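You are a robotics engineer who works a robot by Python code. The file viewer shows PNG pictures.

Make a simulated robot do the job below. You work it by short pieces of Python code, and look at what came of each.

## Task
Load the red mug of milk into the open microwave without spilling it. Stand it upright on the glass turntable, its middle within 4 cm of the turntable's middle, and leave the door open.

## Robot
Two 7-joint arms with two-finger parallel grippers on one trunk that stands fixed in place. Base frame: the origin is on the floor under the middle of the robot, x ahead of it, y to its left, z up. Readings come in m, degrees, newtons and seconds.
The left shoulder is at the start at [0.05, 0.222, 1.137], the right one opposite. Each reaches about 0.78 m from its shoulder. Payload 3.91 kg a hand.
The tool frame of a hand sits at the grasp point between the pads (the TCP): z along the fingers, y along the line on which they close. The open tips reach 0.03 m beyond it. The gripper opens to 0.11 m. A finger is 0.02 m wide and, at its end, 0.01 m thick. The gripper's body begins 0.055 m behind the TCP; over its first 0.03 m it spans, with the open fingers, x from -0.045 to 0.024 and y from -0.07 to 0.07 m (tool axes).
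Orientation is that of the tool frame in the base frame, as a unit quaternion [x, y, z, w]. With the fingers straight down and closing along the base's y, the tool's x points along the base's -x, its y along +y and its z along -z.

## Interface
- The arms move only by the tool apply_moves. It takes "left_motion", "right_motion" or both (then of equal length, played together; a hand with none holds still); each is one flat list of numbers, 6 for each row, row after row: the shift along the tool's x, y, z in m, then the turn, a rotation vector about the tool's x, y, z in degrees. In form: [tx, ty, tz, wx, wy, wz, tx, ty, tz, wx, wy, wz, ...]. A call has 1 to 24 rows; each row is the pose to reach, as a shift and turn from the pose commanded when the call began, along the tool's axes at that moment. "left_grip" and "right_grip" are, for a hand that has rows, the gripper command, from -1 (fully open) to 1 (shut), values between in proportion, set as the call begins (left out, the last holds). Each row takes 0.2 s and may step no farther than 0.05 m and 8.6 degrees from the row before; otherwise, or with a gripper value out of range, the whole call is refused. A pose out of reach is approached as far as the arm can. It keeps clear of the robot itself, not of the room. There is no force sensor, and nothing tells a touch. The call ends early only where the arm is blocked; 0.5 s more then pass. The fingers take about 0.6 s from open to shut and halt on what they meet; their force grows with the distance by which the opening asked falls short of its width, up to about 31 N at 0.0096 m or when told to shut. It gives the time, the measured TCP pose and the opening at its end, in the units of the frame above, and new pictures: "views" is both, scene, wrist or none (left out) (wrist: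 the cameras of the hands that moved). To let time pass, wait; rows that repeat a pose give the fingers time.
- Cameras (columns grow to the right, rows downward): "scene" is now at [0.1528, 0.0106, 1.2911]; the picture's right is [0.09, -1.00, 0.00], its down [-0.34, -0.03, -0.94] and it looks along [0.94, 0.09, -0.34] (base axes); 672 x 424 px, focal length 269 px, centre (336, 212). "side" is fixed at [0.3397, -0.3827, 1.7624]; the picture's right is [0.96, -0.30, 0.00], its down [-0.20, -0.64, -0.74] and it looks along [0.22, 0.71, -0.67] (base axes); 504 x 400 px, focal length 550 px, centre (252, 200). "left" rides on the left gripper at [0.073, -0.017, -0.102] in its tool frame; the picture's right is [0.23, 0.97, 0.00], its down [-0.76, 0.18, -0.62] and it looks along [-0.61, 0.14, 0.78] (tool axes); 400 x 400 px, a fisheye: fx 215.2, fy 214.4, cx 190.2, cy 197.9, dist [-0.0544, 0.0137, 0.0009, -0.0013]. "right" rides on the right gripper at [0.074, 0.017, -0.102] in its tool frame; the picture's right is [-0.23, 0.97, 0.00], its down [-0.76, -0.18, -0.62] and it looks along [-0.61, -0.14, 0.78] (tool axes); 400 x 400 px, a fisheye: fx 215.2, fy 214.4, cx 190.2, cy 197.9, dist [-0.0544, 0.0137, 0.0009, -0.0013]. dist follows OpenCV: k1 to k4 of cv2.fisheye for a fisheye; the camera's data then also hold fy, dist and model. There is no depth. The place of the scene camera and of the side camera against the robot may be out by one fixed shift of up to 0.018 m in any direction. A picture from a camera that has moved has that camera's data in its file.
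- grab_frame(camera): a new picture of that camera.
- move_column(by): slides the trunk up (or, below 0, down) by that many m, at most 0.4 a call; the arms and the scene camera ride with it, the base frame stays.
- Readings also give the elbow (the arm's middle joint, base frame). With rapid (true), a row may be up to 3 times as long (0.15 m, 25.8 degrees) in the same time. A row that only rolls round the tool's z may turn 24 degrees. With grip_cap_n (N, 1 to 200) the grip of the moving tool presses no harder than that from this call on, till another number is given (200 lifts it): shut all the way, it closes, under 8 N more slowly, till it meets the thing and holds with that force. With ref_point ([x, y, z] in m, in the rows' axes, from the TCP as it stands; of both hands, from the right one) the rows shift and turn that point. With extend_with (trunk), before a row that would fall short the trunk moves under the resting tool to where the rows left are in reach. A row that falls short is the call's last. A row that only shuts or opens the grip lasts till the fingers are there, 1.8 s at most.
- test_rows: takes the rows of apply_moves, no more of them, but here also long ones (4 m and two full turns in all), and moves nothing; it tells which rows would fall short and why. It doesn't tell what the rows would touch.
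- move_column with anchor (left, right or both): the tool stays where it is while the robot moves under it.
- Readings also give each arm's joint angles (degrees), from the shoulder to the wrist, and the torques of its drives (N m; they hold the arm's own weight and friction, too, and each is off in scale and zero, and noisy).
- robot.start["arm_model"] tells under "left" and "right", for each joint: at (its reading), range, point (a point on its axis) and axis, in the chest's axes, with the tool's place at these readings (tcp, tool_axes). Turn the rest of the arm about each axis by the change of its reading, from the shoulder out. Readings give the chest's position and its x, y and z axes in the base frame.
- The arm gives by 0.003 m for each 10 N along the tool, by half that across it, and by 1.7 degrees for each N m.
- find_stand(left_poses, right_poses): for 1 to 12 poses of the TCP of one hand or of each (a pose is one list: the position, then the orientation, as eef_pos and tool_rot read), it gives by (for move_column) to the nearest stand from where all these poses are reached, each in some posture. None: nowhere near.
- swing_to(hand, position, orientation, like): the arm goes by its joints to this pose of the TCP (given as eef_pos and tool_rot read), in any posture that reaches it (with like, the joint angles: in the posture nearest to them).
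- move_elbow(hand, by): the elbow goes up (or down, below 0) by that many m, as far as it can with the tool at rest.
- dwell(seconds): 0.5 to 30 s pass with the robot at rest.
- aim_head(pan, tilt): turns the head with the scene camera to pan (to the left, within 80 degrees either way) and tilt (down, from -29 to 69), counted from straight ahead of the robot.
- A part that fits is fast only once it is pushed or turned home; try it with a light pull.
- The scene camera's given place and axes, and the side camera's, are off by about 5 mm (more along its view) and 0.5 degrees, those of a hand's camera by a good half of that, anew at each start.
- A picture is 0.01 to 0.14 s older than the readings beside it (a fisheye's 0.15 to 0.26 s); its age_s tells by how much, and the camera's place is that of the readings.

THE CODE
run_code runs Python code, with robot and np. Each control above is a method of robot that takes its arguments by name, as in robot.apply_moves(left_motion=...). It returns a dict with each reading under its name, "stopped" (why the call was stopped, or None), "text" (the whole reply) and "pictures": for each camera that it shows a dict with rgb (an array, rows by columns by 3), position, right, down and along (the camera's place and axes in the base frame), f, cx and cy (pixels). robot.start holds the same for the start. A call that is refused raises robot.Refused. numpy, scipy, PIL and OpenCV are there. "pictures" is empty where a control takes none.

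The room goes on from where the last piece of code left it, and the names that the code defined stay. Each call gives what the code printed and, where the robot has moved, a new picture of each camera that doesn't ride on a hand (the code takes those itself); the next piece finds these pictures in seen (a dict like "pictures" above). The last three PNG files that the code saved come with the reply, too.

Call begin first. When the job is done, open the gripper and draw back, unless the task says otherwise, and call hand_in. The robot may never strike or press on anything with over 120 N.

Request:
begin()

```text
The code runs in /workdir/runs/start0.
clock: 0.0
left_eef_pos: [0.2792, 0.2923, 1.2614]
left_tool_rot: [-0.001, 1.0, -0.001, 0.0]
left_opening: 0.1102
left_joint angles: [3.6, 131.6, 35.5, 103.4, -37.0, 108.5, -144.6]
left_joint torques: [4.57, 6.37, 3.52, -3.38, 0.11, -0.02, 0.01]
left_elbow: [0.0541, 0.4381, 1.3441]
right_eef_pos: [0.279, -0.0284, 1.3123]
right_tool_rot: [0.001, 1.0, 0.001, 0.001]
right_opening: 0.1102
right_joint angles: [140.3, 14.9, -79.0, 81.1, -40.7, 115.2, -96.9]
right_joint torques: [7.71, 1.45, 3.47, -3.92, 0.02, 0.01, 0.0]
right_elbow: [0.2317, -0.278, 1.3646]
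trunk travel left (down, up): [-0.379, 0.103]
chest position: [-0.0008, 0.0001, 1.1377]
chest axes: [[1.0, -0.0002, 0.0], [0.0002, 1.0, 0.0], [0.0, 0.0, 1.0]]
head pan, tilt: [5.4, 20.1]
at 0 s; pictures: scene, side
```

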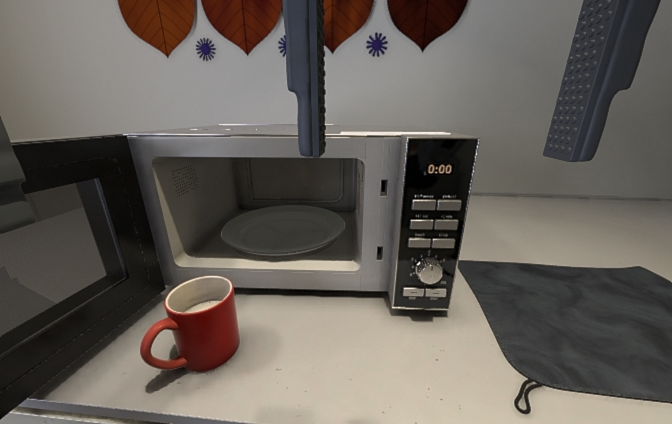

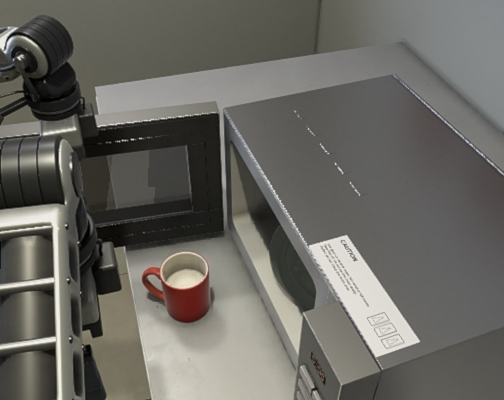

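```python
import numpy as np, cv2, json
from PIL import Image
from scipy.spatial.transform import Rotation as R
np.set_printoptions(precision=4, suppress=True)
S=robot.start
for k,v in S.items():
    if k not in ('pictures','text'): print(k, v)
for k,p in S['pictures'].items():
    print(k,{a:b for a,b in p.items() if a!='rgb'})
P0=dict(S['pictures'])
def save(p,name,scale=2,crop=None):
    im=Image.fromarray(np.asarray(p['rgb']).astype(np.uint8))
    if crop: im=im.crop(crop)
    im=im.resize((int(im.width*scale),int(im.height*scale)),Image.LANCZOS)
    im.save(name)
save(P0['scene'],'scene0.png',2)
save(P0['side'],'side0.png',2.5)
l=robot.grab_frame(camera='left'); r=robot.grab_frame(camera='right')
print(l.keys())
pl=l['pictures']['left']; pr=r['pictures']['right']
print({a:b for a,b in pl.items() if a!='rgb'})
Image.fromarray(np.hstack([pl['rgb'],pr['rgb']])).resize((1600,800),Image.LANCZOS).save('w0.png')
```

```text
stopped None
clock 0.0
left_eef_pos [0.2792, 0.2923, 1.2614]
left_tool_rot [-0.001, 1.0, -0.001, 0.0]
left_opening 0.1102
left_joint angles [3.6, 131.6, 35.5, 103.4, -37.0, 108.5, -144.6]
left_joint torques [4.57, 6.37, 3.52, -3.38, 0.11, -0.02, 0.01]
left_elbow [0.0541, 0.4381, 1.3441]
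right_eef_pos [0.279, -0.0284, 1.3123]
right_tool_rot [0.001, 1.0, 0.001, 0.001]
right_opening 0.1102
right_joint angles [140.3, 14.9, -79.0, 81.1, -40.7, 115.2, -96.9]
right_joint torques [7.71, 1.45, 3.47, -3.92, 0.02, 0.01, 0.0]
right_elbow [0.2317, -0.278, 1.3646]
trunk travel left (down, up) [-0.379, 0.103]
chest position [-0.0008, 0.0001, 1.1377]
chest axes [[1.0, -0.0002, 0.0], [0.0002, 1.0, 0.0], [0.0, 0.0, 1.0]]
head pan, tilt [5.4, 20.1]
arm_model {'left': {'at': [3.62, 131.59, 35.51, 103.4, -37.02, 108.47, -144.57], 'range': [[-66.0, 170.0], [-23.0, 147.0], [-147.0, 147.0], [2.0, 144.0], [-164.0, 164.0], [-115.0, 115.0], [-172.0, 172.0]], 'point': [[0.05, 0.1578, 0.0], [0.05, 0.2222, 0.0], [0.0463, 0.289, 0.0591], [0.0532, 0.4371, 0.2068], [0.1273, 0.3994, 0.2513], [0.2788, 0.292, 0.3136], [0.2788, 0.2919, 0.2586]], 'axis': [[0.0, -1.0, 0.0], [0.998, 0.0, 0.0632], [0.0419, -0.748, -0.6624], [0.6181, 0.5403, -0.571], [-0.7733, 0.5483, -0.3183], [0.5784, 0.8157, -0.0002], [-0.0012, 0.001, 1.0]], 'slides': [False, False, False, False, False, False, False], 'tcp': [0.279, 0.2918, 0.1236], 'tool_axes': [[-1.0, -0.0016, -0.0012], [-0.0016, 1.0, -0.001], [0.0012, -0.001, -1.0]]}, 'right': {'at': [140.32, 14.86, -79.04, 81.07, -40.74, 115.16, -96.94], 'range': [[-66.0, 170.0], [-23.0, 147.0], [-147.0, 147.0], [2.0, 144.0], [-164.0, 164.0], [-115.0, 115.0], [-172.0, 172.0]], 'point': [[0.05, -0.1578, 0.0], [0.05, -0.2222, 0.0], [0.1051, -0.2451, 0.0664], [0.2339, -0.2796, 0.2277], [0.2562, -0.2049, 0.2807], [0.2778, -0.0291, 0.3643], [0.2779, -0.029, 0.3093]], 'axis': [[0.0, -1.0, 0.0], [0.7697, 0.0, -0.6385], [0.6171, -0.2565, 0.7439], [-0.7868, -0.1837, 0.5893], [0.1101, 0.8976, 0.4268], [-0.9925, 0.1223, -0.0012], [0.0014, 0.0017, -1.0]], 'slides': [False, False, False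, False, False, False, False], 'tcp': [0.2781, -0.0288, 0.1743], 'tool_axes': [[-1.0, 0.0015, -0.0014], [0.0015, 1.0, 0.0017], [0.0014, 0.0017, -1.0]]}}
scene {'position': array([0.1528, 0.0106, 1.2911]), 'right': array([ 0.0932, -0.9956,  0.    ]), 'down': array([-0.3414, -0.032 , -0.9394]), 'along': array([ 0.9353,  0.0876, -0.3429]), 'f': 269.1, 'cx': 336.0, 'cy': 212.0, 'age_s': 0.043}
right {'position': array([ 0.2046, -0.0117,  1.413 ]), 'right': array([0.2282, 0.9736, 0.0026]), 'down': array([ 0.7609, -0.1801,  0.6234]), 'along': array([ 0.6074, -0.1403, -0.782 ]), 'f': 215.2, 'cx': 190.2, 'cy': 197.9, 'fy': 214.4, 'dist': array([-0.0544,  0.0137,  0.0009, -0.0013]), 'model': 'fisheye', 'age_s': 0.177}
left {'position': array([0.2062, 0.2736, 1.3634]), 'right': array([-0.2299,  0.9732, -0.0007]), 'down': array([0.7599, 0.1799, 0.6246]), 'along': array([ 0.608 ,  0.1431, -0.7809]), 'f': 215.2, 'cx': 190.2, 'cy': 197.9, 'fy': 214.4, 'dist': array([-0.0544,  0.0137,  0.0009, -0.0013]), 'model': 'fisheye', 'age_s': 0.22}
side {'position': array([ 0.3397, -0.3827,  1.7624]), 'right': array([ 0.9554, -0.2953,  0.    ]), 'down': array([-0.1991, -0.644 , -0.7387]), 'along': array([ 0.2182,  0.7057, -0.6741]), 'f': 549.5, 'cx': 252.0, 'cy': 200.0, 'age_s': 0.068}
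dict_keys(['stopped', 'text', 'taken', 'pictures'])
{'position': array([0.2062, 0.2736, 1.3634]), 'right': array([-0.2299,  0.9732, -0.0007]), 'down': array([0.7599, 0.1799, 0.6246]), 'along': array([ 0.608 ,  0.1431, -0.7809]), 'f': 215.2, 'cx': 190.2, 'cy': 197.9, 'fy': 214.4, 'dist': array([-0.0544,  0.0137,  0.0009, -0.0013]), 'model': 'fisheye', 'age_s': 0.22}
at 0 s; pictures: scene0.png, side0.png, w0.png
```

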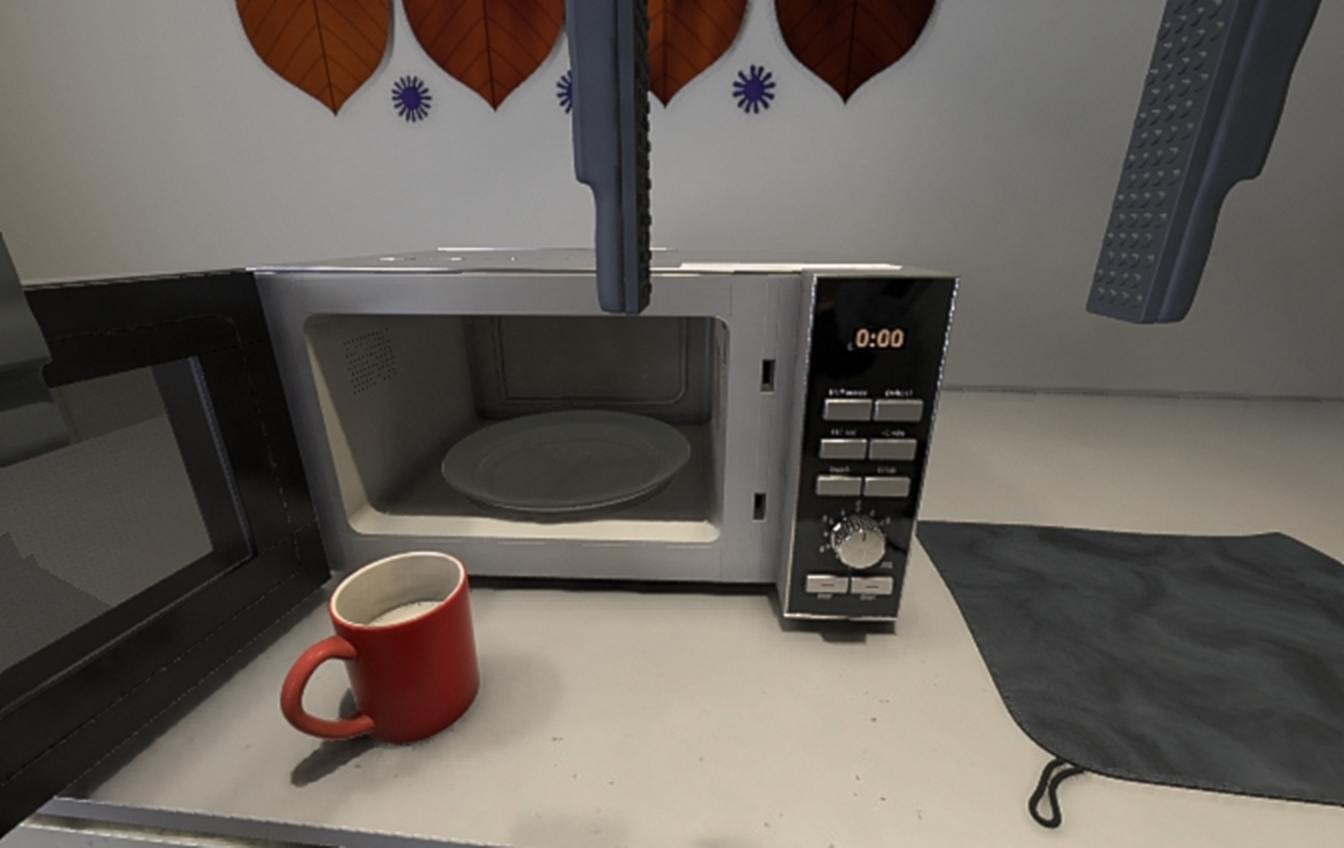

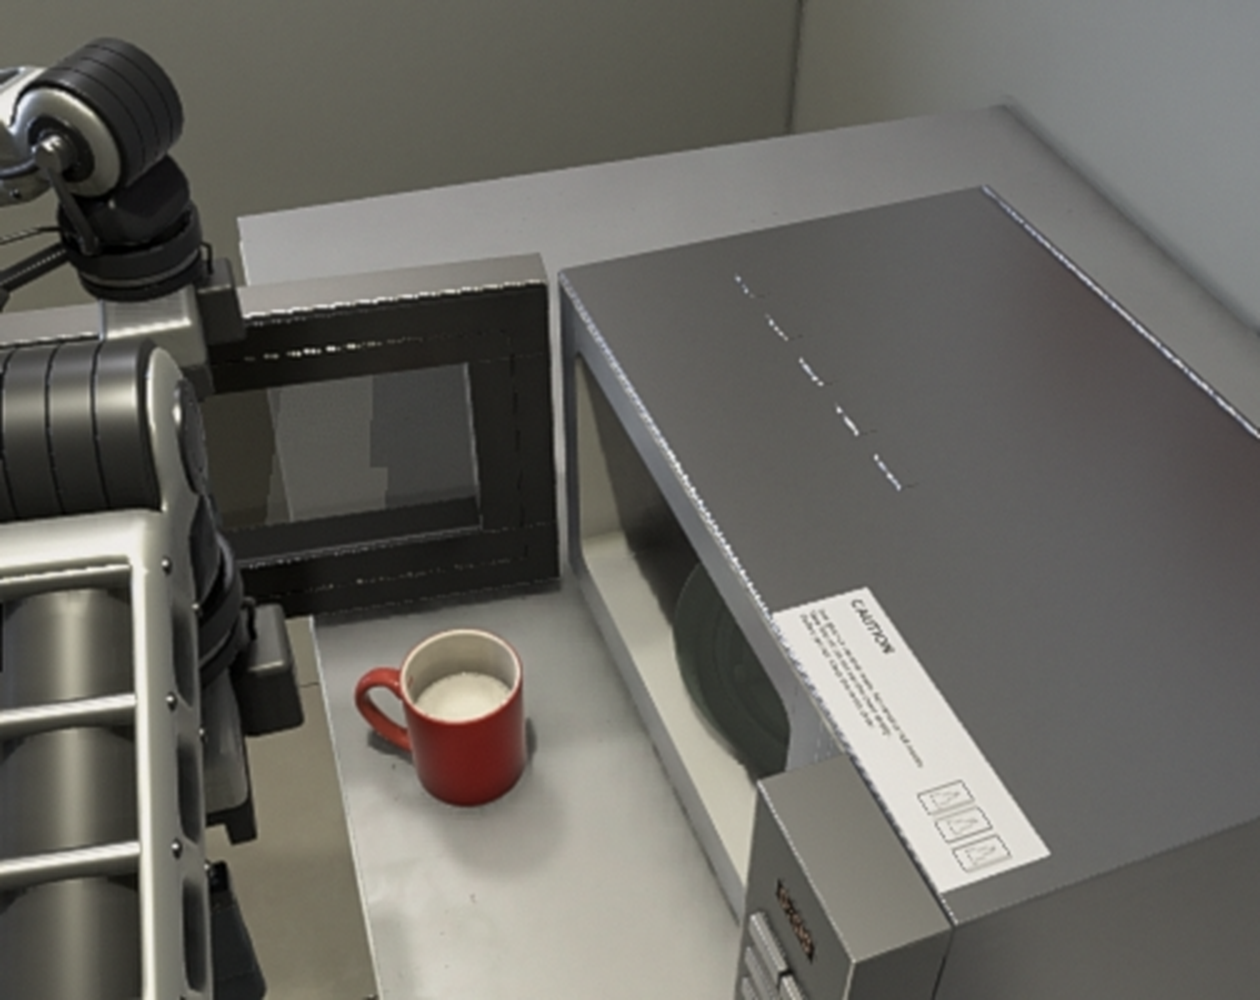

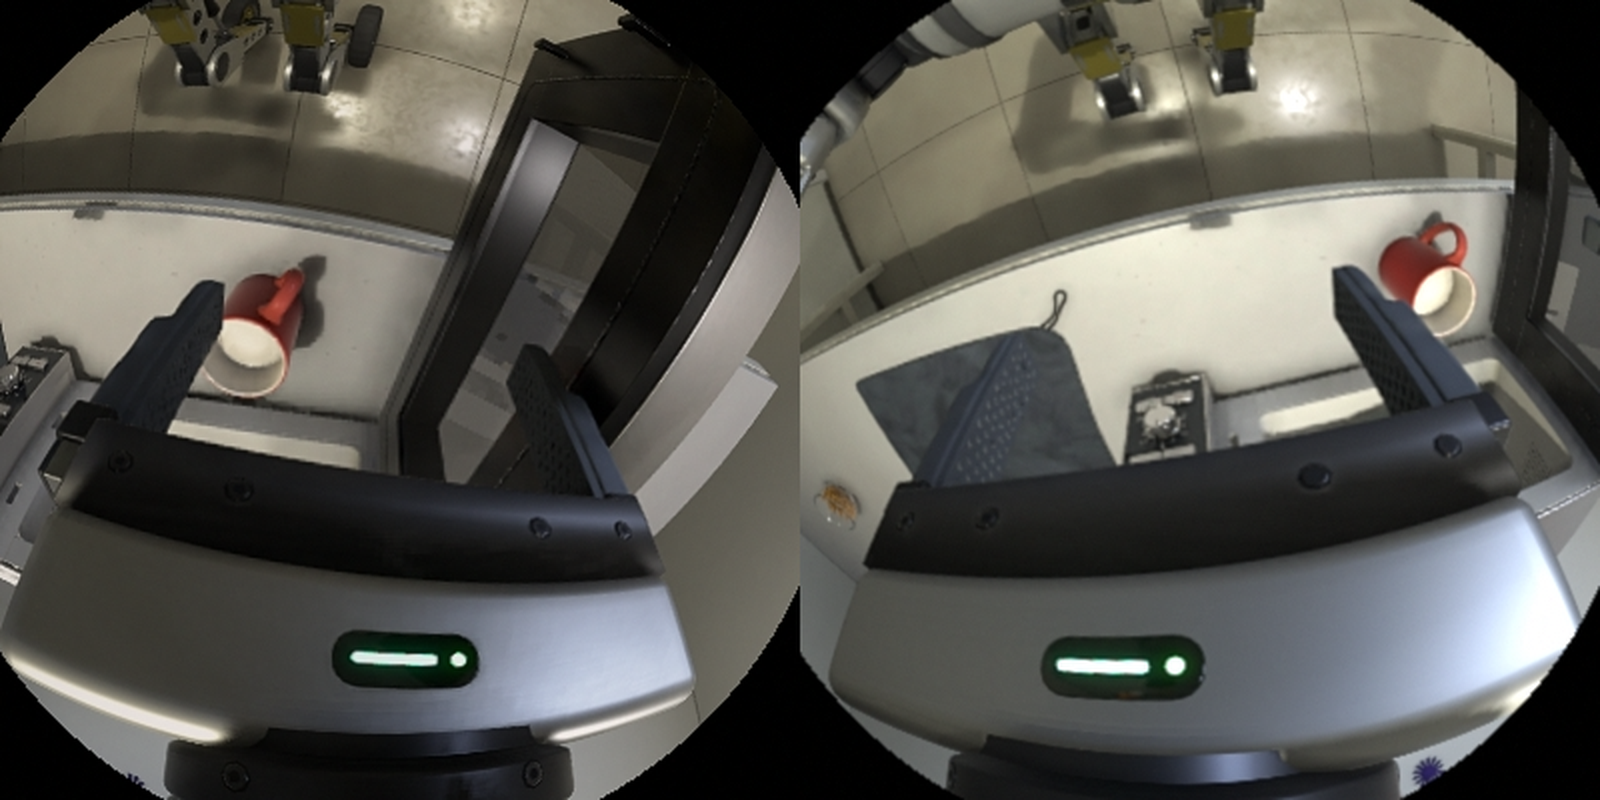

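```python
P0['left']=pl; P0['right']=pr
def ray(p,u,v):
    if p.get('model')=='fisheye':
        K=np.array([[p['f'],0,p['cx']],[0,p['fy'],p['cy']],[0,0,1.]])
        x=(u-p['cx'])/p['f']; y=(v-p['cy'])/p['fy']
        td=np.hypot(x,y); th=td; k=p['dist']
        for _ in range(20):
            f=th*(1+k[0]*th**2+k[1]*th**4+k[2]*th**6+k[3]*th**8)-td
            df=1+3*k[0]*th**2+5*k[1]*th**4+7*k[2]*th**6+9*k[3]*th**8
            th-=f/df
        s=np.sin(th)/max(td,1e-9)
        d=np.array([x*s,y*s,np.cos(th)])
    else:
        d=np.array([(u-p['cx'])/p['f'],(v-p['cy'])/p['f'],1.])
    w=d[0]*np.array(p['right'])+d[1]*np.array(p['down'])+d[2]*np.array(p['along'])
    return np.array(p['position']),w/np.linalg.norm(w)
def proj(p,X):
    X=np.atleast_2d(X)-np.array(p['position'])
    c=np.stack([X@np.array(p['right']),X@np.array(p['down']),X@np.array(p['along'])],1)
    if p.get('model')=='fisheye':
        r=np.hypot(c[:,0],c[:,1]); th=np.arctan2(r,c[:,2]); k=p['dist']
        td=th*(1+k[0]*th**2+k[1]*th**4+k[2]*th**6+k[3]*th**8)
        return np.stack([p['cx']+p['f']*td*c[:,0]/np.maximum(r,1e-9),p['cy']+p['fy']*td*c[:,1]/np.maximum(r,1e-9)],1)
    return np.stack([p['cx']+p['f']*c[:,0]/c[:,2],p['cy']+p['f']*c[:,1]/c[:,2]],1)
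def tri(obs):
    A=np.zeros((3,3));b=np.zeros(3);rs=[]
    for p,u,v in obs:
        o,d=ray(p,u,v);M=np.eye(3)-np.outer(d,d);A+=M;b+=M@o;rs.append((o,M))
    X=np.linalg.solve(A,b)
    return X,np.array([np.linalg.norm(M@(X-o)) for o,M in rs])
def onplane(p,u,v,ax,val):
    o,d=ray(p,u,v);return o+d*(val-o[ax])/d[ax]
sc,sd=P0['scene'],P0['side']
print('rim',tri([(sc,199.5,294.5),(sd,184.8,270.4),(pl,122.5,178),(pr,322,150)]))
print('rim wrist',tri([(pl,122.5,178),(pr,322,150)]))
print('rim fixed',tri([(sc,199.5,294.5),(sd,184.8,270.4)]))
print('mw top left front',tri([(sc,127,135),(sd,224,109)]))
print('panel top right front',tri([(sc,479.5,138.5),(sd,341,385)]))
print('panel top left front',tri([(sc,408,138),(sd,304,312)]))
print('cavity top left',tri([(sc,152,158),(sd,230.5,140)]))
print('cavity bottom left',tri([(sc,175,266),(sd,233,226)]))
save(sc,'a.png',5,(120,120,400,400))
save(sd,'b.png',5,(120,90,360,400))
```

```text
rim (array([0.4088, 0.2062, 1.0804]), array([0.0046, 0.0035, 0.0031, 0.0044]))
rim wrist (array([0.4071, 0.2087, 1.0818]), array([0.0026, 0.0026]))
rim fixed (array([0.4064, 0.1985, 1.0862]), array([0.001, 0.001]))
mw top left front (array([0.523 , 0.3517, 1.2664]), array([0.0059, 0.0059]))
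panel top right front (array([ 0.5088, -0.1375,  1.26  ]), array([0.0049, 0.0049]))
panel top left front (array([ 0.5034, -0.0479,  1.2615]), array([0.0024, 0.0024]))
cavity top left (array([0.5211, 0.3167, 1.2323]), array([0.0027, 0.0027]))
cavity bottom left (array([0.516 , 0.3103, 1.051 ]), array([0.0039, 0.0039]))
at 0 s; pictures: a.png, b.png
```

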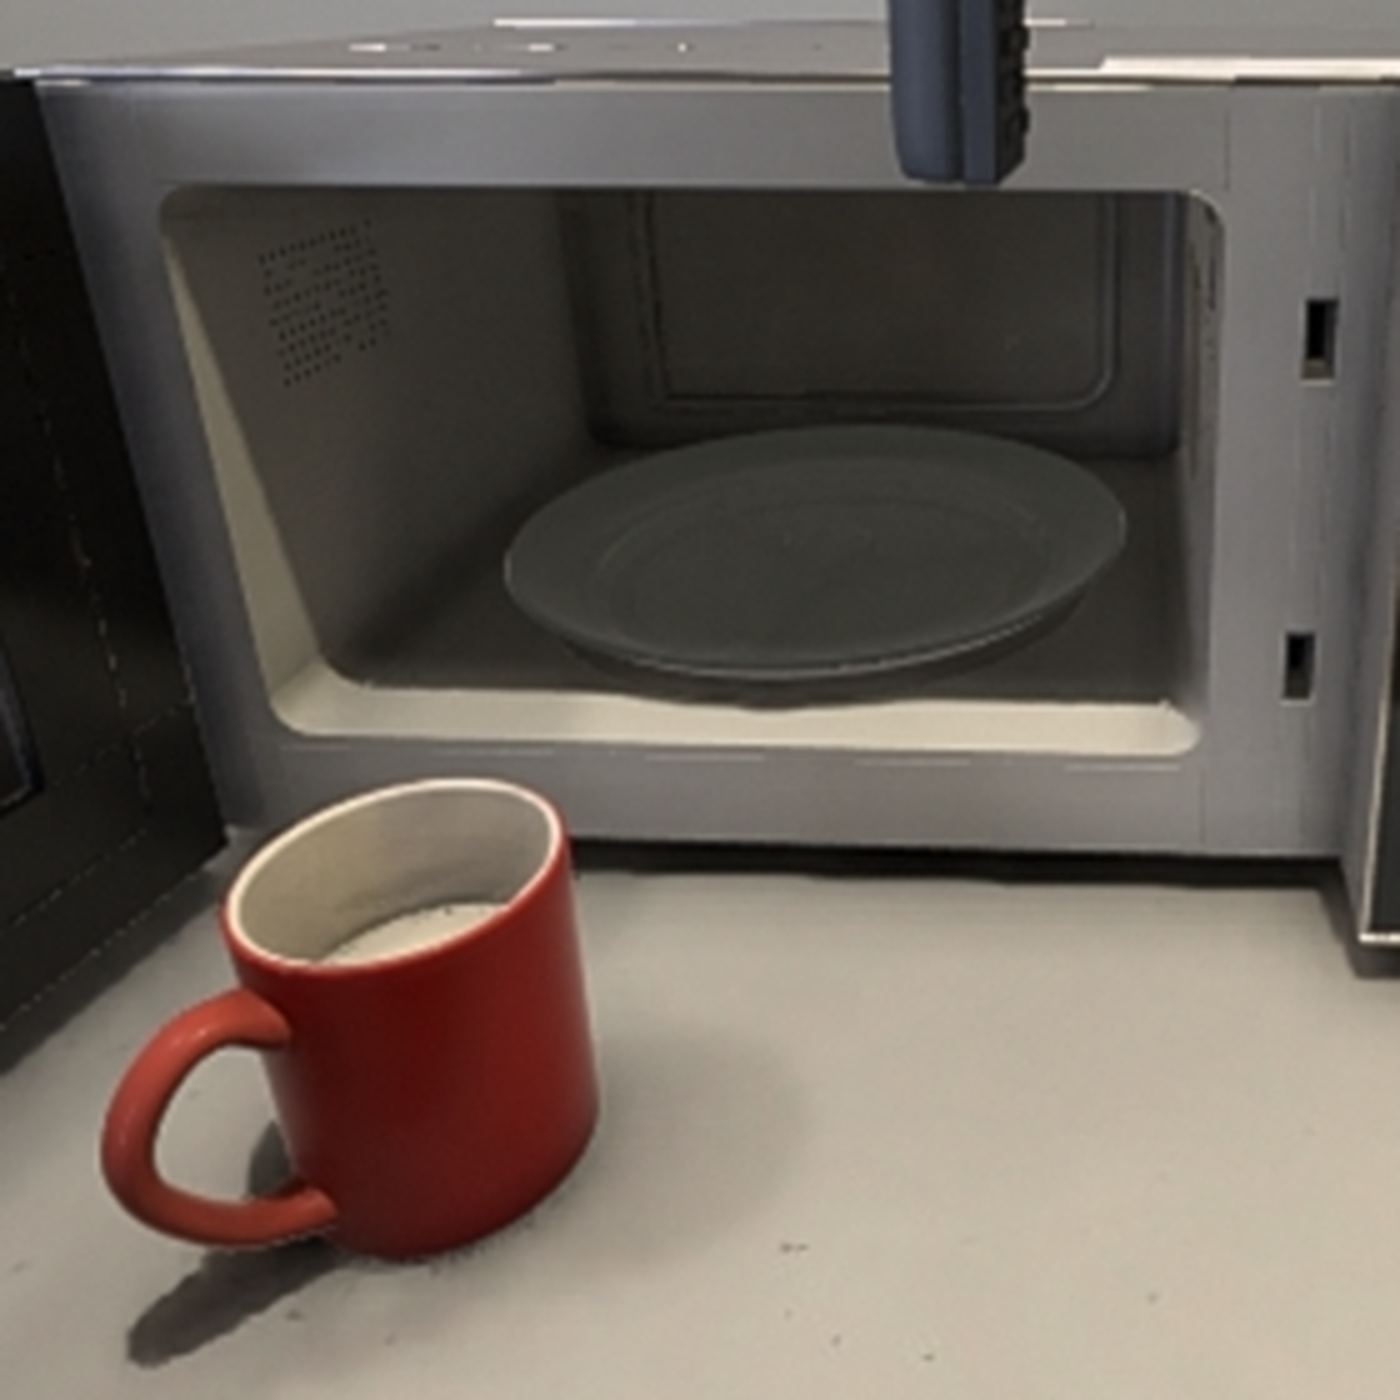

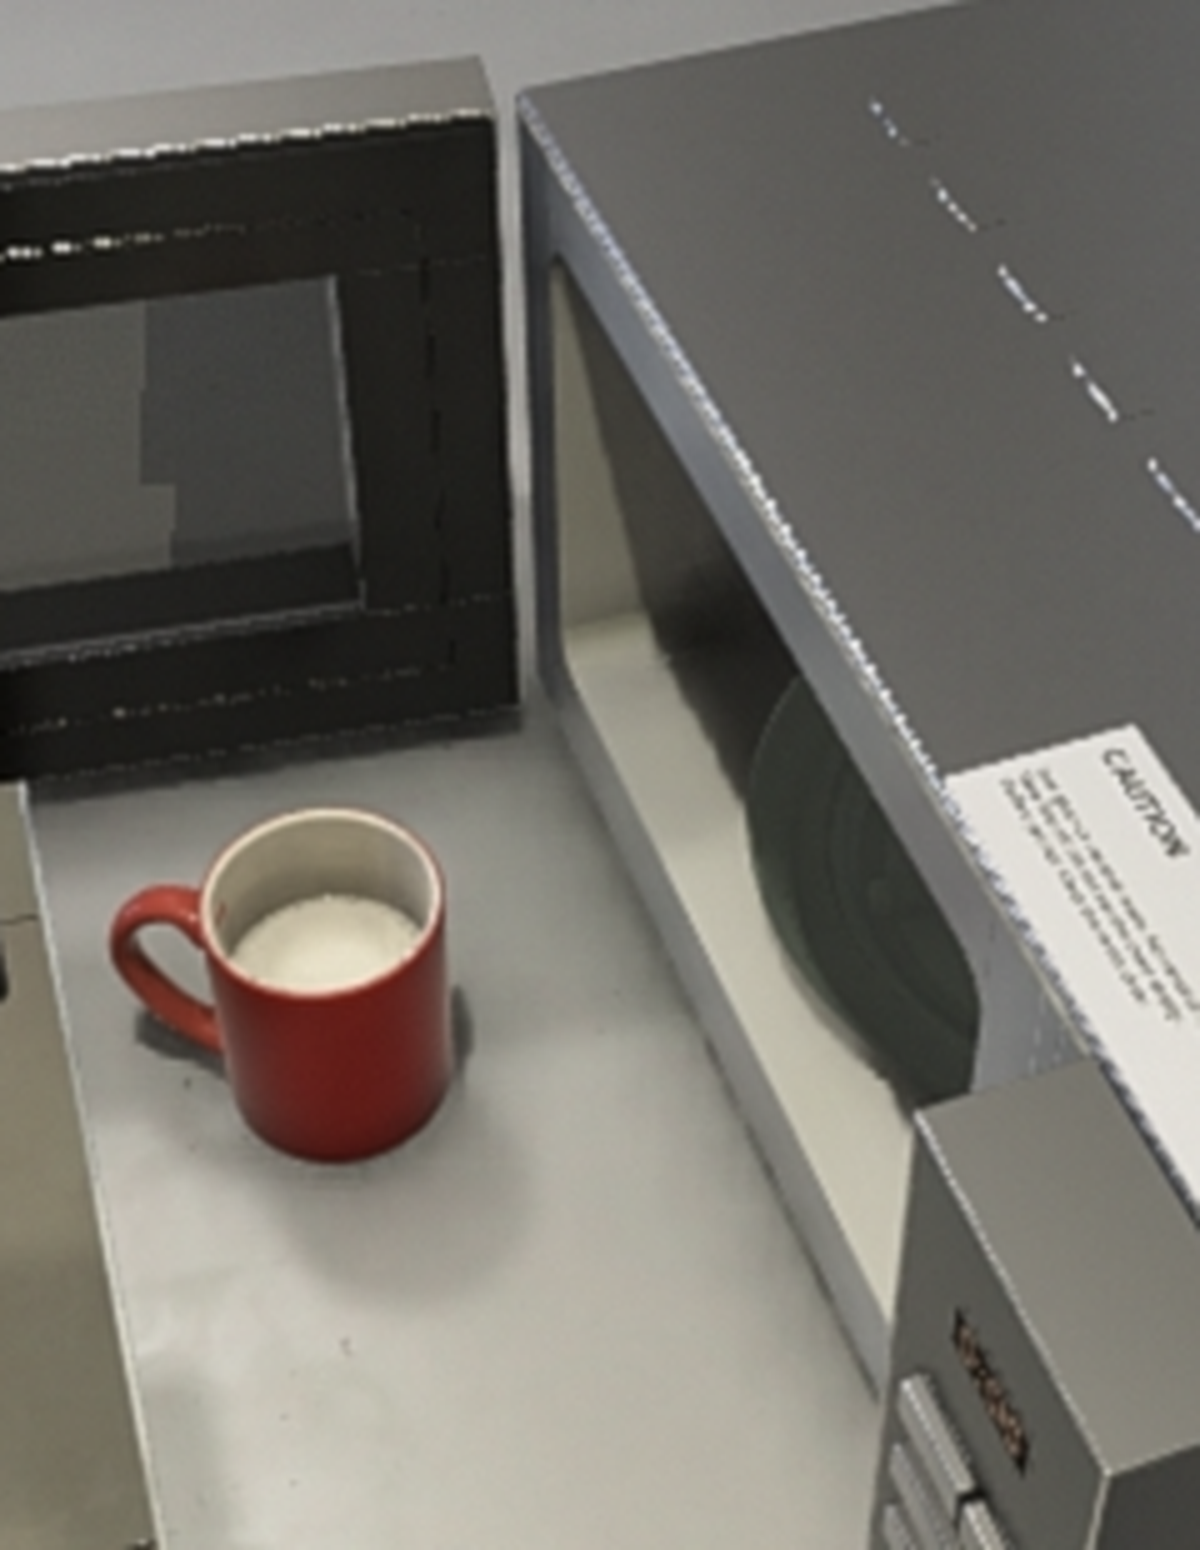

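```python
for uv in [(219,112.6),(120,123.6),(216,101.5),(120,112),(0,124),(0,137)]:
    print('door top',uv,onplane(sd,*uv,2,1.262))
print('door top scene',onplane(sc,124,134.5,2,1.262),onplane(sc,12,143,2,1.262))
# mug fit: overlay model
def circ(c,r,n=72):
    t=np.linspace(0,2*np.pi,n);return np.stack([c[0]+r*np.cos(t),c[1]+r*np.sin(t),np.full(n,c[2])],1)
def overlay(p,curves,crop,scale):
    im=Image.fromarray(np.asarray(p['rgb']).astype(np.uint8)).crop(crop)
    im=np.array(im.resize((int(im.width*scale),int(im.height*scale)),Image.LANCZOS))
    for c in curves:
        uv=(proj(p,c)-np.array(crop[:2]))*scale
        cv2.polylines(im,[np.round(uv*16).astype(np.int32)],False,(0,255,0),1,cv2.LINE_AA,4)
    return im
c=np.array([0.4075,0.207,1.081])
cur=[circ(c,0.04),circ(c-[0,0,0.095],0.04)]
ims=[overlay(sc,cur,(130,260,260,390),5),overlay(sd,cur,(120,220,250,350),5),overlay(pl,cur,(70,100,200,230),5),overlay(pr,cur,(250,80,380,210),5)]
Image.fromarray(np.vstack([np.hstack(ims[:2]),np.hstack(ims[2:])])).save('a.png')
for z in (1.06,1.07,1.08):
    print(z,[onplane(sc,120+u/5,120+v/5,2,z) for u,v in [(505,572),(1125,522),(800,672),(860,425)]])
for uv in [(120+750/5,90+800/5),(120+800/5,90+675/5),(120+800/5,90+970/5),(120+900/5,90+1090/5)]:
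    print([onplane(sd,*uv,2,z) for z in (1.06,1.07,1.08)])
print('counter edge',onplane(sd,125,247,2,0.986),onplane(sd,152,399,2,0.986),onplane(sc,30,399,2,0.986),onplane(sc,240,422,2,0.986))
```

```text
door top (219, 112.6) [0.5128 0.3598 1.262 ]
door top (120, 123.6) [0.354  0.3759 1.262 ]
door top (216, 101.5) [0.5164 0.3937 1.262 ]
door top (120, 112) [0.3582 0.4094 1.262 ]
door top (0, 124) [0.1714 0.4312 1.262 ]
door top (0, 137) [0.1723 0.3941 1.262 ]
door top scene [0.539 0.365 1.262] [0.4125 0.3798 1.262 ]
1.06 [array([0.6286, 0.2907, 1.06  ]), array([0.7049, 0.0422, 1.06  ]), array([0.5586, 0.147 , 1.06  ]), array([0.8269, 0.1929, 1.06  ])]
1.07 [array([0.6081, 0.2786, 1.07  ]), array([0.6811, 0.0408, 1.07  ]), array([0.5411, 0.1411, 1.07  ]), array([0.7977, 0.185 , 1.07  ])]
1.08 [array([0.5875, 0.2665, 1.08  ]), array([0.6572, 0.0395, 1.08  ]), array([0.5235, 0.1352, 1.08  ]), array([0.7686, 0.1771, 1.08  ])]
[array([0.5589, 0.2213, 1.06  ]), array([0.5558, 0.2127, 1.07  ]), array([0.5527, 0.2041, 1.08  ])]
[array([0.5956, 0.2737, 1.06  ]), array([0.5919, 0.2643, 1.07  ]), array([0.5883, 0.255 , 1.08  ])]
[array([0.5507, 0.1458, 1.06  ]), array([0.5477, 0.1383, 1.07  ]), array([0.5447, 0.1308, 1.08  ])]
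[array([0.5648, 0.0917, 1.06  ]), array([0.5616, 0.0849, 1.07  ]), array([0.5584, 0.0782, 1.08  ])]
counter edge [0.319  0.3743 0.986 ] [0.3168 0.0512 0.986 ] [0.3342 0.3775 0.986 ] [0.333  0.1291 0.986 ]
at 0 s; pictures: a.png
```

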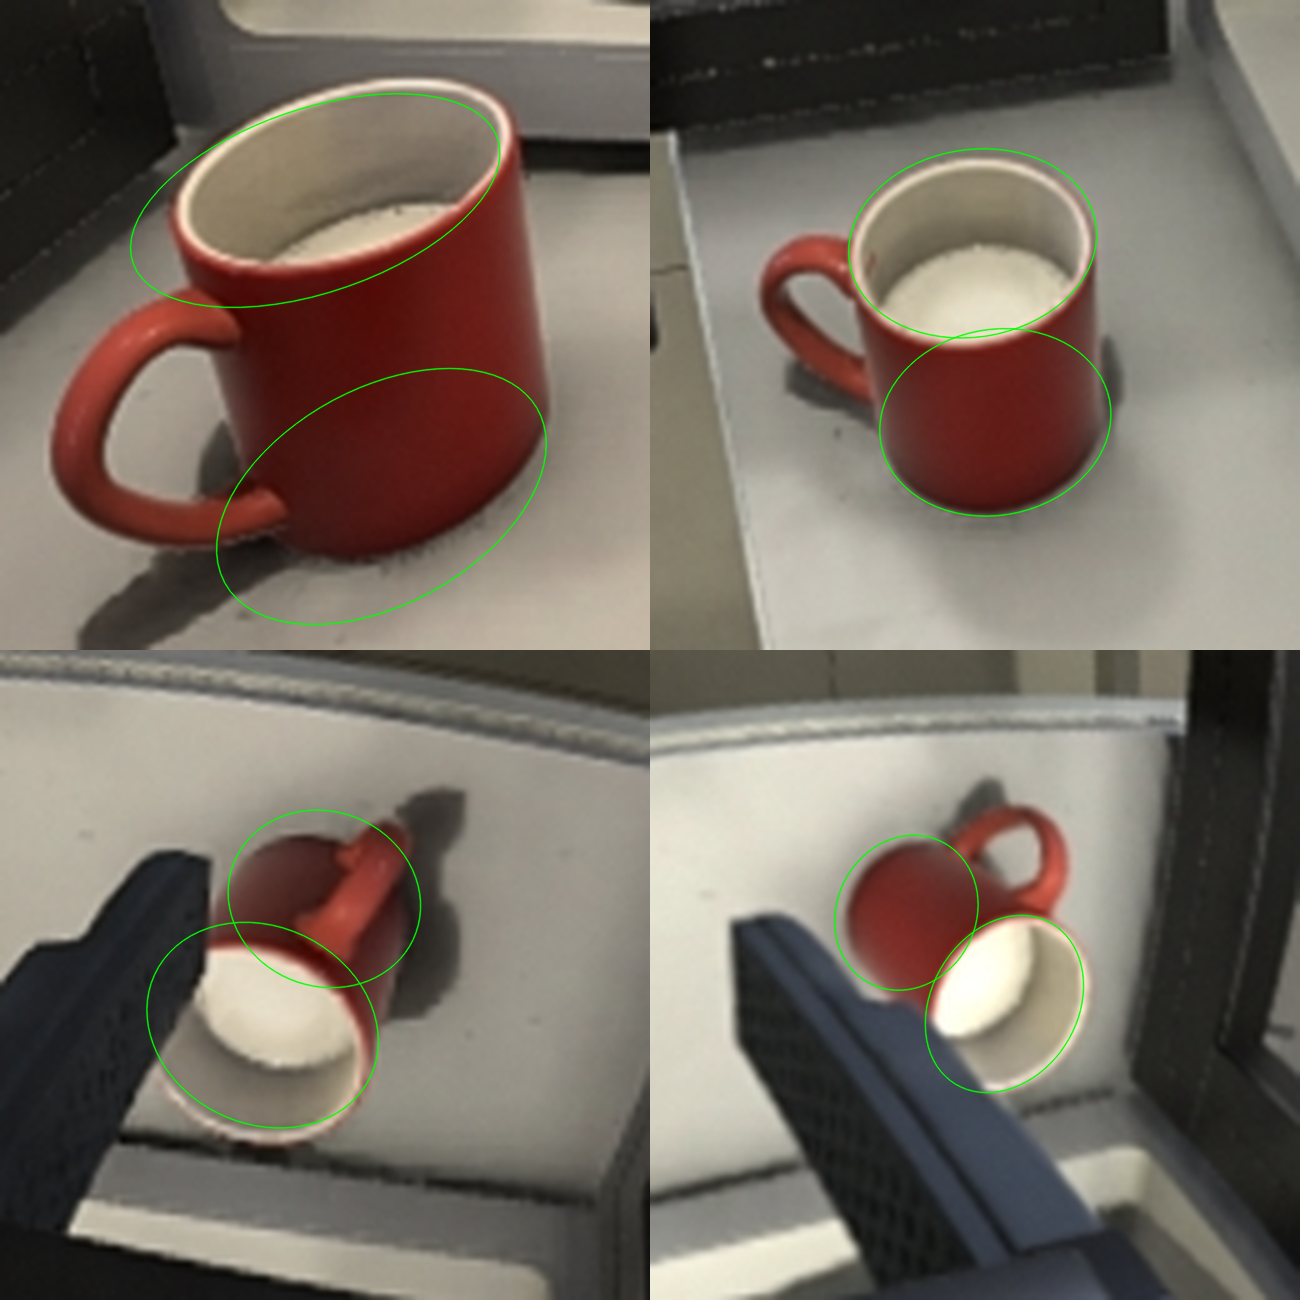

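```python
from scipy.spatial.transform import Slerp
CMD={h:[np.array(S[h+'_eef_pos']),R.from_quat(S[h+'_tool_rot'])] for h in ('left','right')}
LAST=S
def rows_to(h,wps,start=None):
    p0,r0=start or CMD[h]
    out=[]
    for p,r in wps:
        out+=list(r0.inv().apply(np.array(p)-p0))+list(np.degrees((r0.inv()*r).as_rotvec()))
    return [float(x) for x in out]
def interp(p0,r0,p1,r1,n,smooth=True):
    t=np.arange(1,n+1)/n
    s=(0.5-0.5*np.cos(np.pi*t)) if smooth else t
    sl=Slerp([0,1],R.concatenate([r0,r1]))
    return [(p0+(np.array(p1)-p0)*x,sl(min(x,1.0))) for x in s]
def show(o,hs=('right',)):
    print('t',o.get('clock'),'stopped',o.get('stopped'),'chest',o.get('chest position'))
    for h in hs:
        print(' ',h,o[h+'_eef_pos'],o[h+'_tool_rot'],'open',o[h+'_opening'],'elbow',o[h+'_elbow'],'\n   q',o[h+'_joint angles'],'tq',o[h+'_joint torques'])
def move(h,p,r=None,v=0.03,w=5,grip=None,views=None,nmin=2,**kw):
    global LAST
    p0,r0=CMD[h]; r=r0 if r is None else r; p=np.array(p,float)
    d=np.linalg.norm(p-p0); a=np.degrees((r0.inv()*r).magnitude())
    n=max(nmin,int(np.ceil(1.571*max(d/v,a/w))))
    wps=interp(p0,r0,p,r,n)
    for i in range(0,n,24):
        ch=wps[i:i+24]
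        args={h+'_motion':rows_to(h,ch)}
        if grip is not None: args[h+'_grip']=grip
        if views and i+24>=n: args['views']=views
        o=robot.apply_moves(**args,**kw); LAST=o
        CMD[h]=[ch[-1][0].copy(),ch[-1][1]]
        e=np.linalg.norm(np.array(o[h+'_eef_pos'])-CMD[h][0]); ea=np.degrees((R.from_quat(o[h+'_tool_rot']).inv()*CMD[h][1]).magnitude())
        if o['stopped'] or e>0.008 or ea>3:
            print('!!! problem',o['stopped'],e,ea); print(o['text'])
            raise RuntimeError('move problem')
    show(o,(h,)); print('   err',round(e,4),round(ea,2))
    return o
def test(h,poses,start=None):
    o=robot.test_rows(**{h+'_motion':rows_to(h,poses,start)})
    print(o['text']); return o
def Rside(yaw,pitch=0,up=True):
    # tool z horizontal at azimuth yaw, pitched down by pitch; camera up or down
    z=np.array([np.cos(np.radians(yaw))*np.cos(np.radians(pitch)),np.sin(np.radians(yaw))*np.cos(np.radians(pitch)),-np.sin(np.radians(pitch))])
    y=np.array([-np.sin(np.radians(yaw)),np.cos(np.radians(yaw)),0])*(-1 if up else 1)
    return R.from_matrix(np.stack([np.cross(y,z),y,z],1))
Rd=R.from_quat([0,1,0,0])
test('left',[(CMD['left'][0]+[0,0,0.1],CMD['left'][1]),(np.array([0.25,0.42,1.38]),CMD['left'][1])])
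for up in (True,False):
  for yaw in (0,10,20):
    r=Rside(yaw,0 if up else 20,up).as_quat().tolist()
    print(up,yaw,robot.find_stand(right_poses=[[0.39,0.2,1.05]+r,[0.39,0.2,1.14]+r,[0.65,0.15,1.14]+r,[0.65,0.15,1.11]+r])['text'])
```

```text
left hand would fall short: row 1, 2 (row 1: joint 2, 6 at its end (1 is at the shoulder); short by 0.02 m and 0.0 degrees; another posture of the arm reaches the last pose; with extend_with the robot looks for a place from which the rows are in reach)
True 0 by: None
True 10 by: 0.0
True 20 by: 0.0
False 0 by: None
False 10 by: 0.0
False 20 by: 0.0
at 0 s; pictures: scene, side
```

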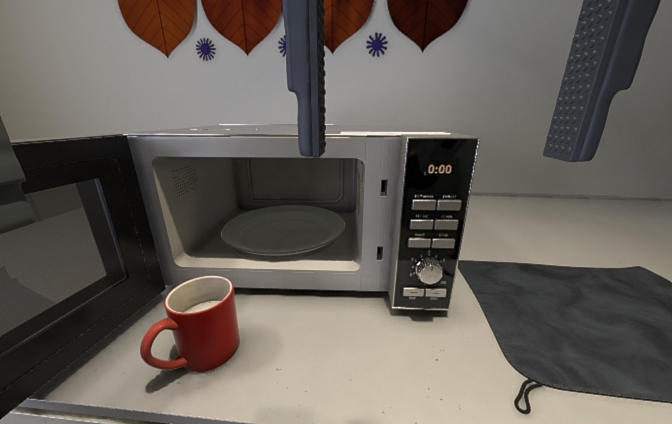

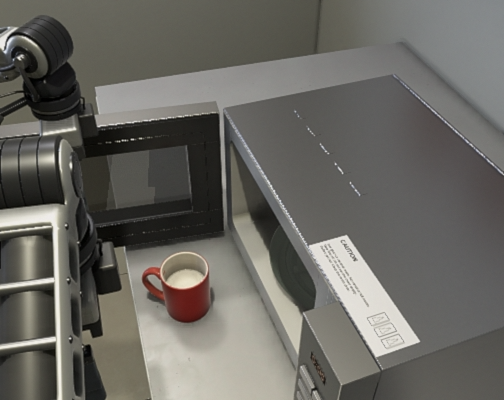

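```python
AM=S['arm_model']
def fk(h,q,chest=None):
    m=AM[h]; chest=np.array(LAST['chest position'] if chest is None else chest)
    Rm=np.eye(3); t=np.zeros(3); pts=[]; axs=[]
    for i in range(7):
        p=np.array(m['point'][i]); a=np.array(m['axis'][i]); a=a/np.linalg.norm(a)
        pts.append(Rm@p+t+chest); axs.append(Rm@a)
        Ri=R.from_rotvec(a*np.radians(q[i]-m['at'][i])).as_matrix()
        t=t+Rm@(p-Ri@p); Rm=Rm@Ri
    return Rm@np.array(m['tcp'])+t+chest, R.from_matrix(Rm@np.array(m['tool_axes']).T), np.array(pts), np.array(axs)
from scipy.optimize import least_squares
def ik_all(h,p,r,n=40,chest=None,seed=0):
    rg=np.array(AM[h]['range']); rs=np.random.RandomState(seed); out=[]
    for k in range(n):
        q0=rg[:,0]+rs.rand(7)*(rg[:,1]-rg[:,0])
        def f(q):
            P,Rr,_,_=fk(h,q,chest); return np.r_[(P-p)*5,(r.inv()*Rr).as_rotvec()]
        s=least_squares(f,q0,bounds=(rg[:,0],rg[:,1]),x_scale=57,max_nfev=60)
        if s.cost<1e-6: out.append((s.x,fk(h,s.x,chest)[2][3]))
    return out
print(fk('right',S['right_joint angles'])[:1])
for pitch in (20,35,50):
    rl=R.from_euler('y',-pitch,degrees=True)*Rd
    print(pitch)
    test('left',[(CMD['left'][0]+[0,0,0.05],CMD['left'][1]),(np.array([0.33,0.31,1.36]),R.from_euler('y',-15,degrees=True)*Rd),(np.array([0.36,0.40,1.42]),rl)])
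```

```text
(array([ 0.2771, -0.029 ,  1.312 ]),)
20
left hand would fall short: row 3 (row 3: joint 6, 7 at its end (1 is at the shoulder); short by 0.026 m and 1.0 degrees; another posture of the arm reaches the last pose; with extend_with the robot looks for a place from which the rows are in reach)
35
every row is in reach
50
every row is in reach
at 0 s; pictures: scene, side
```

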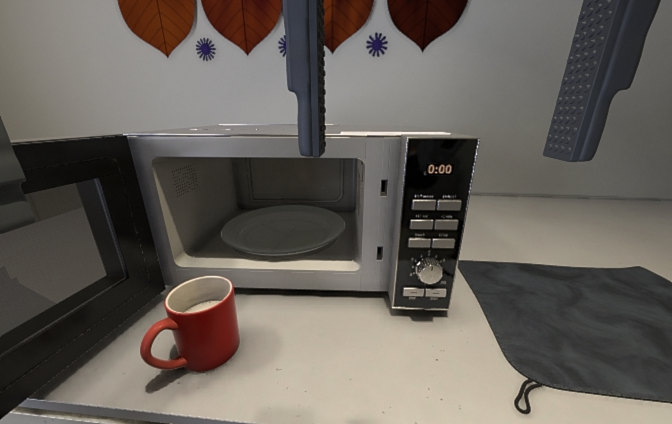

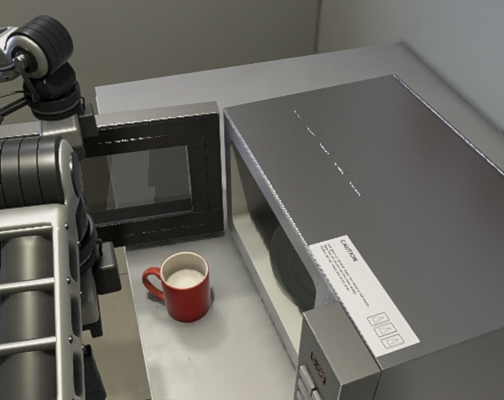

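```python
VIEWS=[]
o=move('left',CMD['left'][0]+[0,0,0.05],views='wrist'); VIEWS.append(o['pictures']['left'])
o=move('left',[0.33,0.31,1.36],R.from_euler('y',-15,degrees=True)*Rd,views='wrist'); VIEWS.append(o['pictures']['left'])
Image.fromarray(np.hstack([v['rgb'] for v in VIEWS])).resize((1600,800),Image.LANCZOS).save('w0.png')
```

```text
t 1.1 stopped None chest [-0.0007, 0.0001, 1.1377]
  left [0.2799, 0.292, 1.3116] [-0.001, 1.0, -0.001, -0.001] open 0.1102 elbow [0.0566, 0.4155, 1.3631] 
   q [2.0, 136.9, 38.4, 91.9, -34.6, 115.2, -148.2] tq [5.04, 5.58, 3.19, -3.03, 0.16, -0.07, 0.06]
   err 0.0008 0.11
t 2.5 stopped None chest [-0.0008, 0.0001, 1.1377]
  left [0.3297, 0.311, 1.3603] [0.001, 0.991, 0.002, 0.131] open 0.1102 elbow [0.0691, 0.4052, 1.3744] 
   q [-0.9, 139.8, 41.3, 79.5, -43.6, 109.7, -156.4] tq [5.63, 5.96, 3.24, -2.72, 0.06, -0.23, 0.04]
   err 0.0011 0.26
at 3 s; pictures: scene, side, w0.png
```

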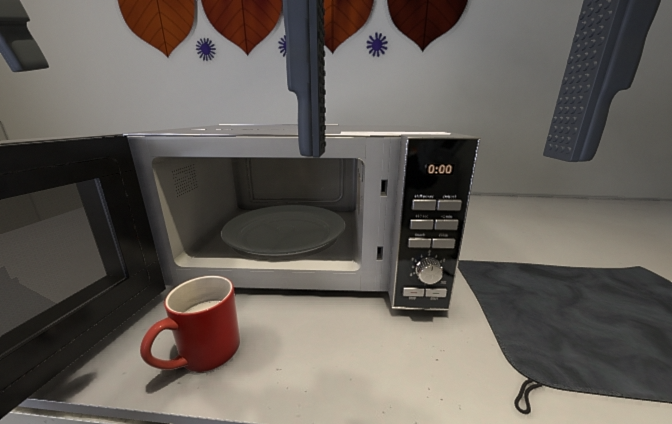

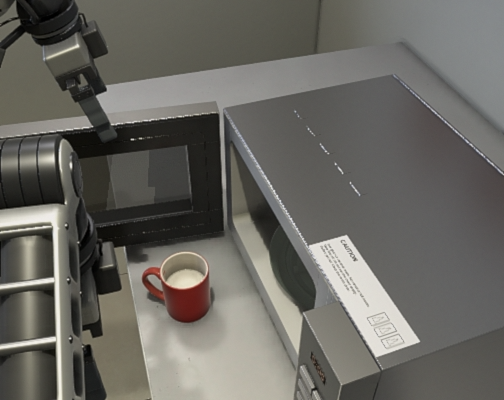

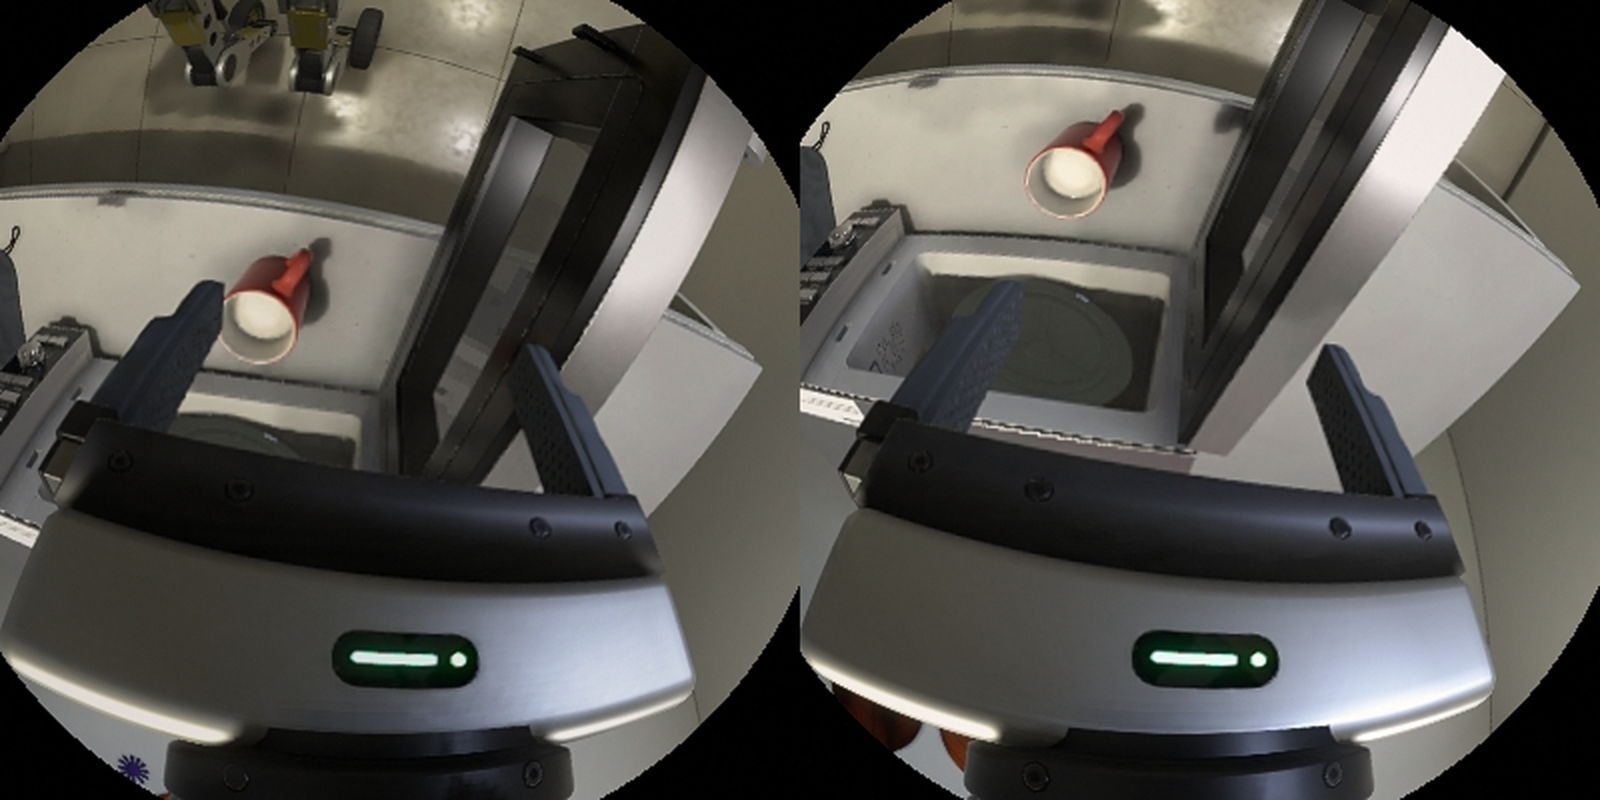

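```python
sd1=seen['side']; sc1=seen['scene']
o=robot.aim_head(pan=62,tilt=-22); LAST=o
hp=o['pictures']['scene']
def toolpts(h,pts,o=None):
    o=o or LAST
    return R.from_quat(o[h+'_tool_rot']).apply(np.array(pts,float))+np.array(o[h+'_eef_pos'])
def toolcurves(h,o=None):
    cs=[toolpts(h,[[0,0,0.03],[0,0,-0.19]],o)]
    for y in (-0.07,0.07):
        cs.append(toolpts(h,[[-0.045,y,-0.055],[0.024,y,-0.055],[0.024,y,-0.085],[-0.045,y,-0.085],[-0.045,y,-0.055]],o))
    cy=-0.017 if h=='left' else 0.017
    t=np.linspace(0,2*np.pi,20)
    cs.append(toolpts(h,np.stack([0.073+0.01*np.cos(t),cy+0*t,-0.102+0.01*np.sin(t)],1),o))
    for y in (-0.055,0.055):
        cs.append(toolpts(h,[[-0.01,y,-0.055],[-0.01,y,0.03],[0.01,y,0.03],[0.01,y,-0.055]],o))
    return cs
Image.fromarray(overlay(hp,toolcurves('left'),(0,0,672,424),2)).save('a.png')
Image.fromarray(overlay(sd1,toolcurves('left'),(0,0,200,200),5)).save('b.png')
```

```text
at 4 s; pictures: scene, side, a.png, b.png
```

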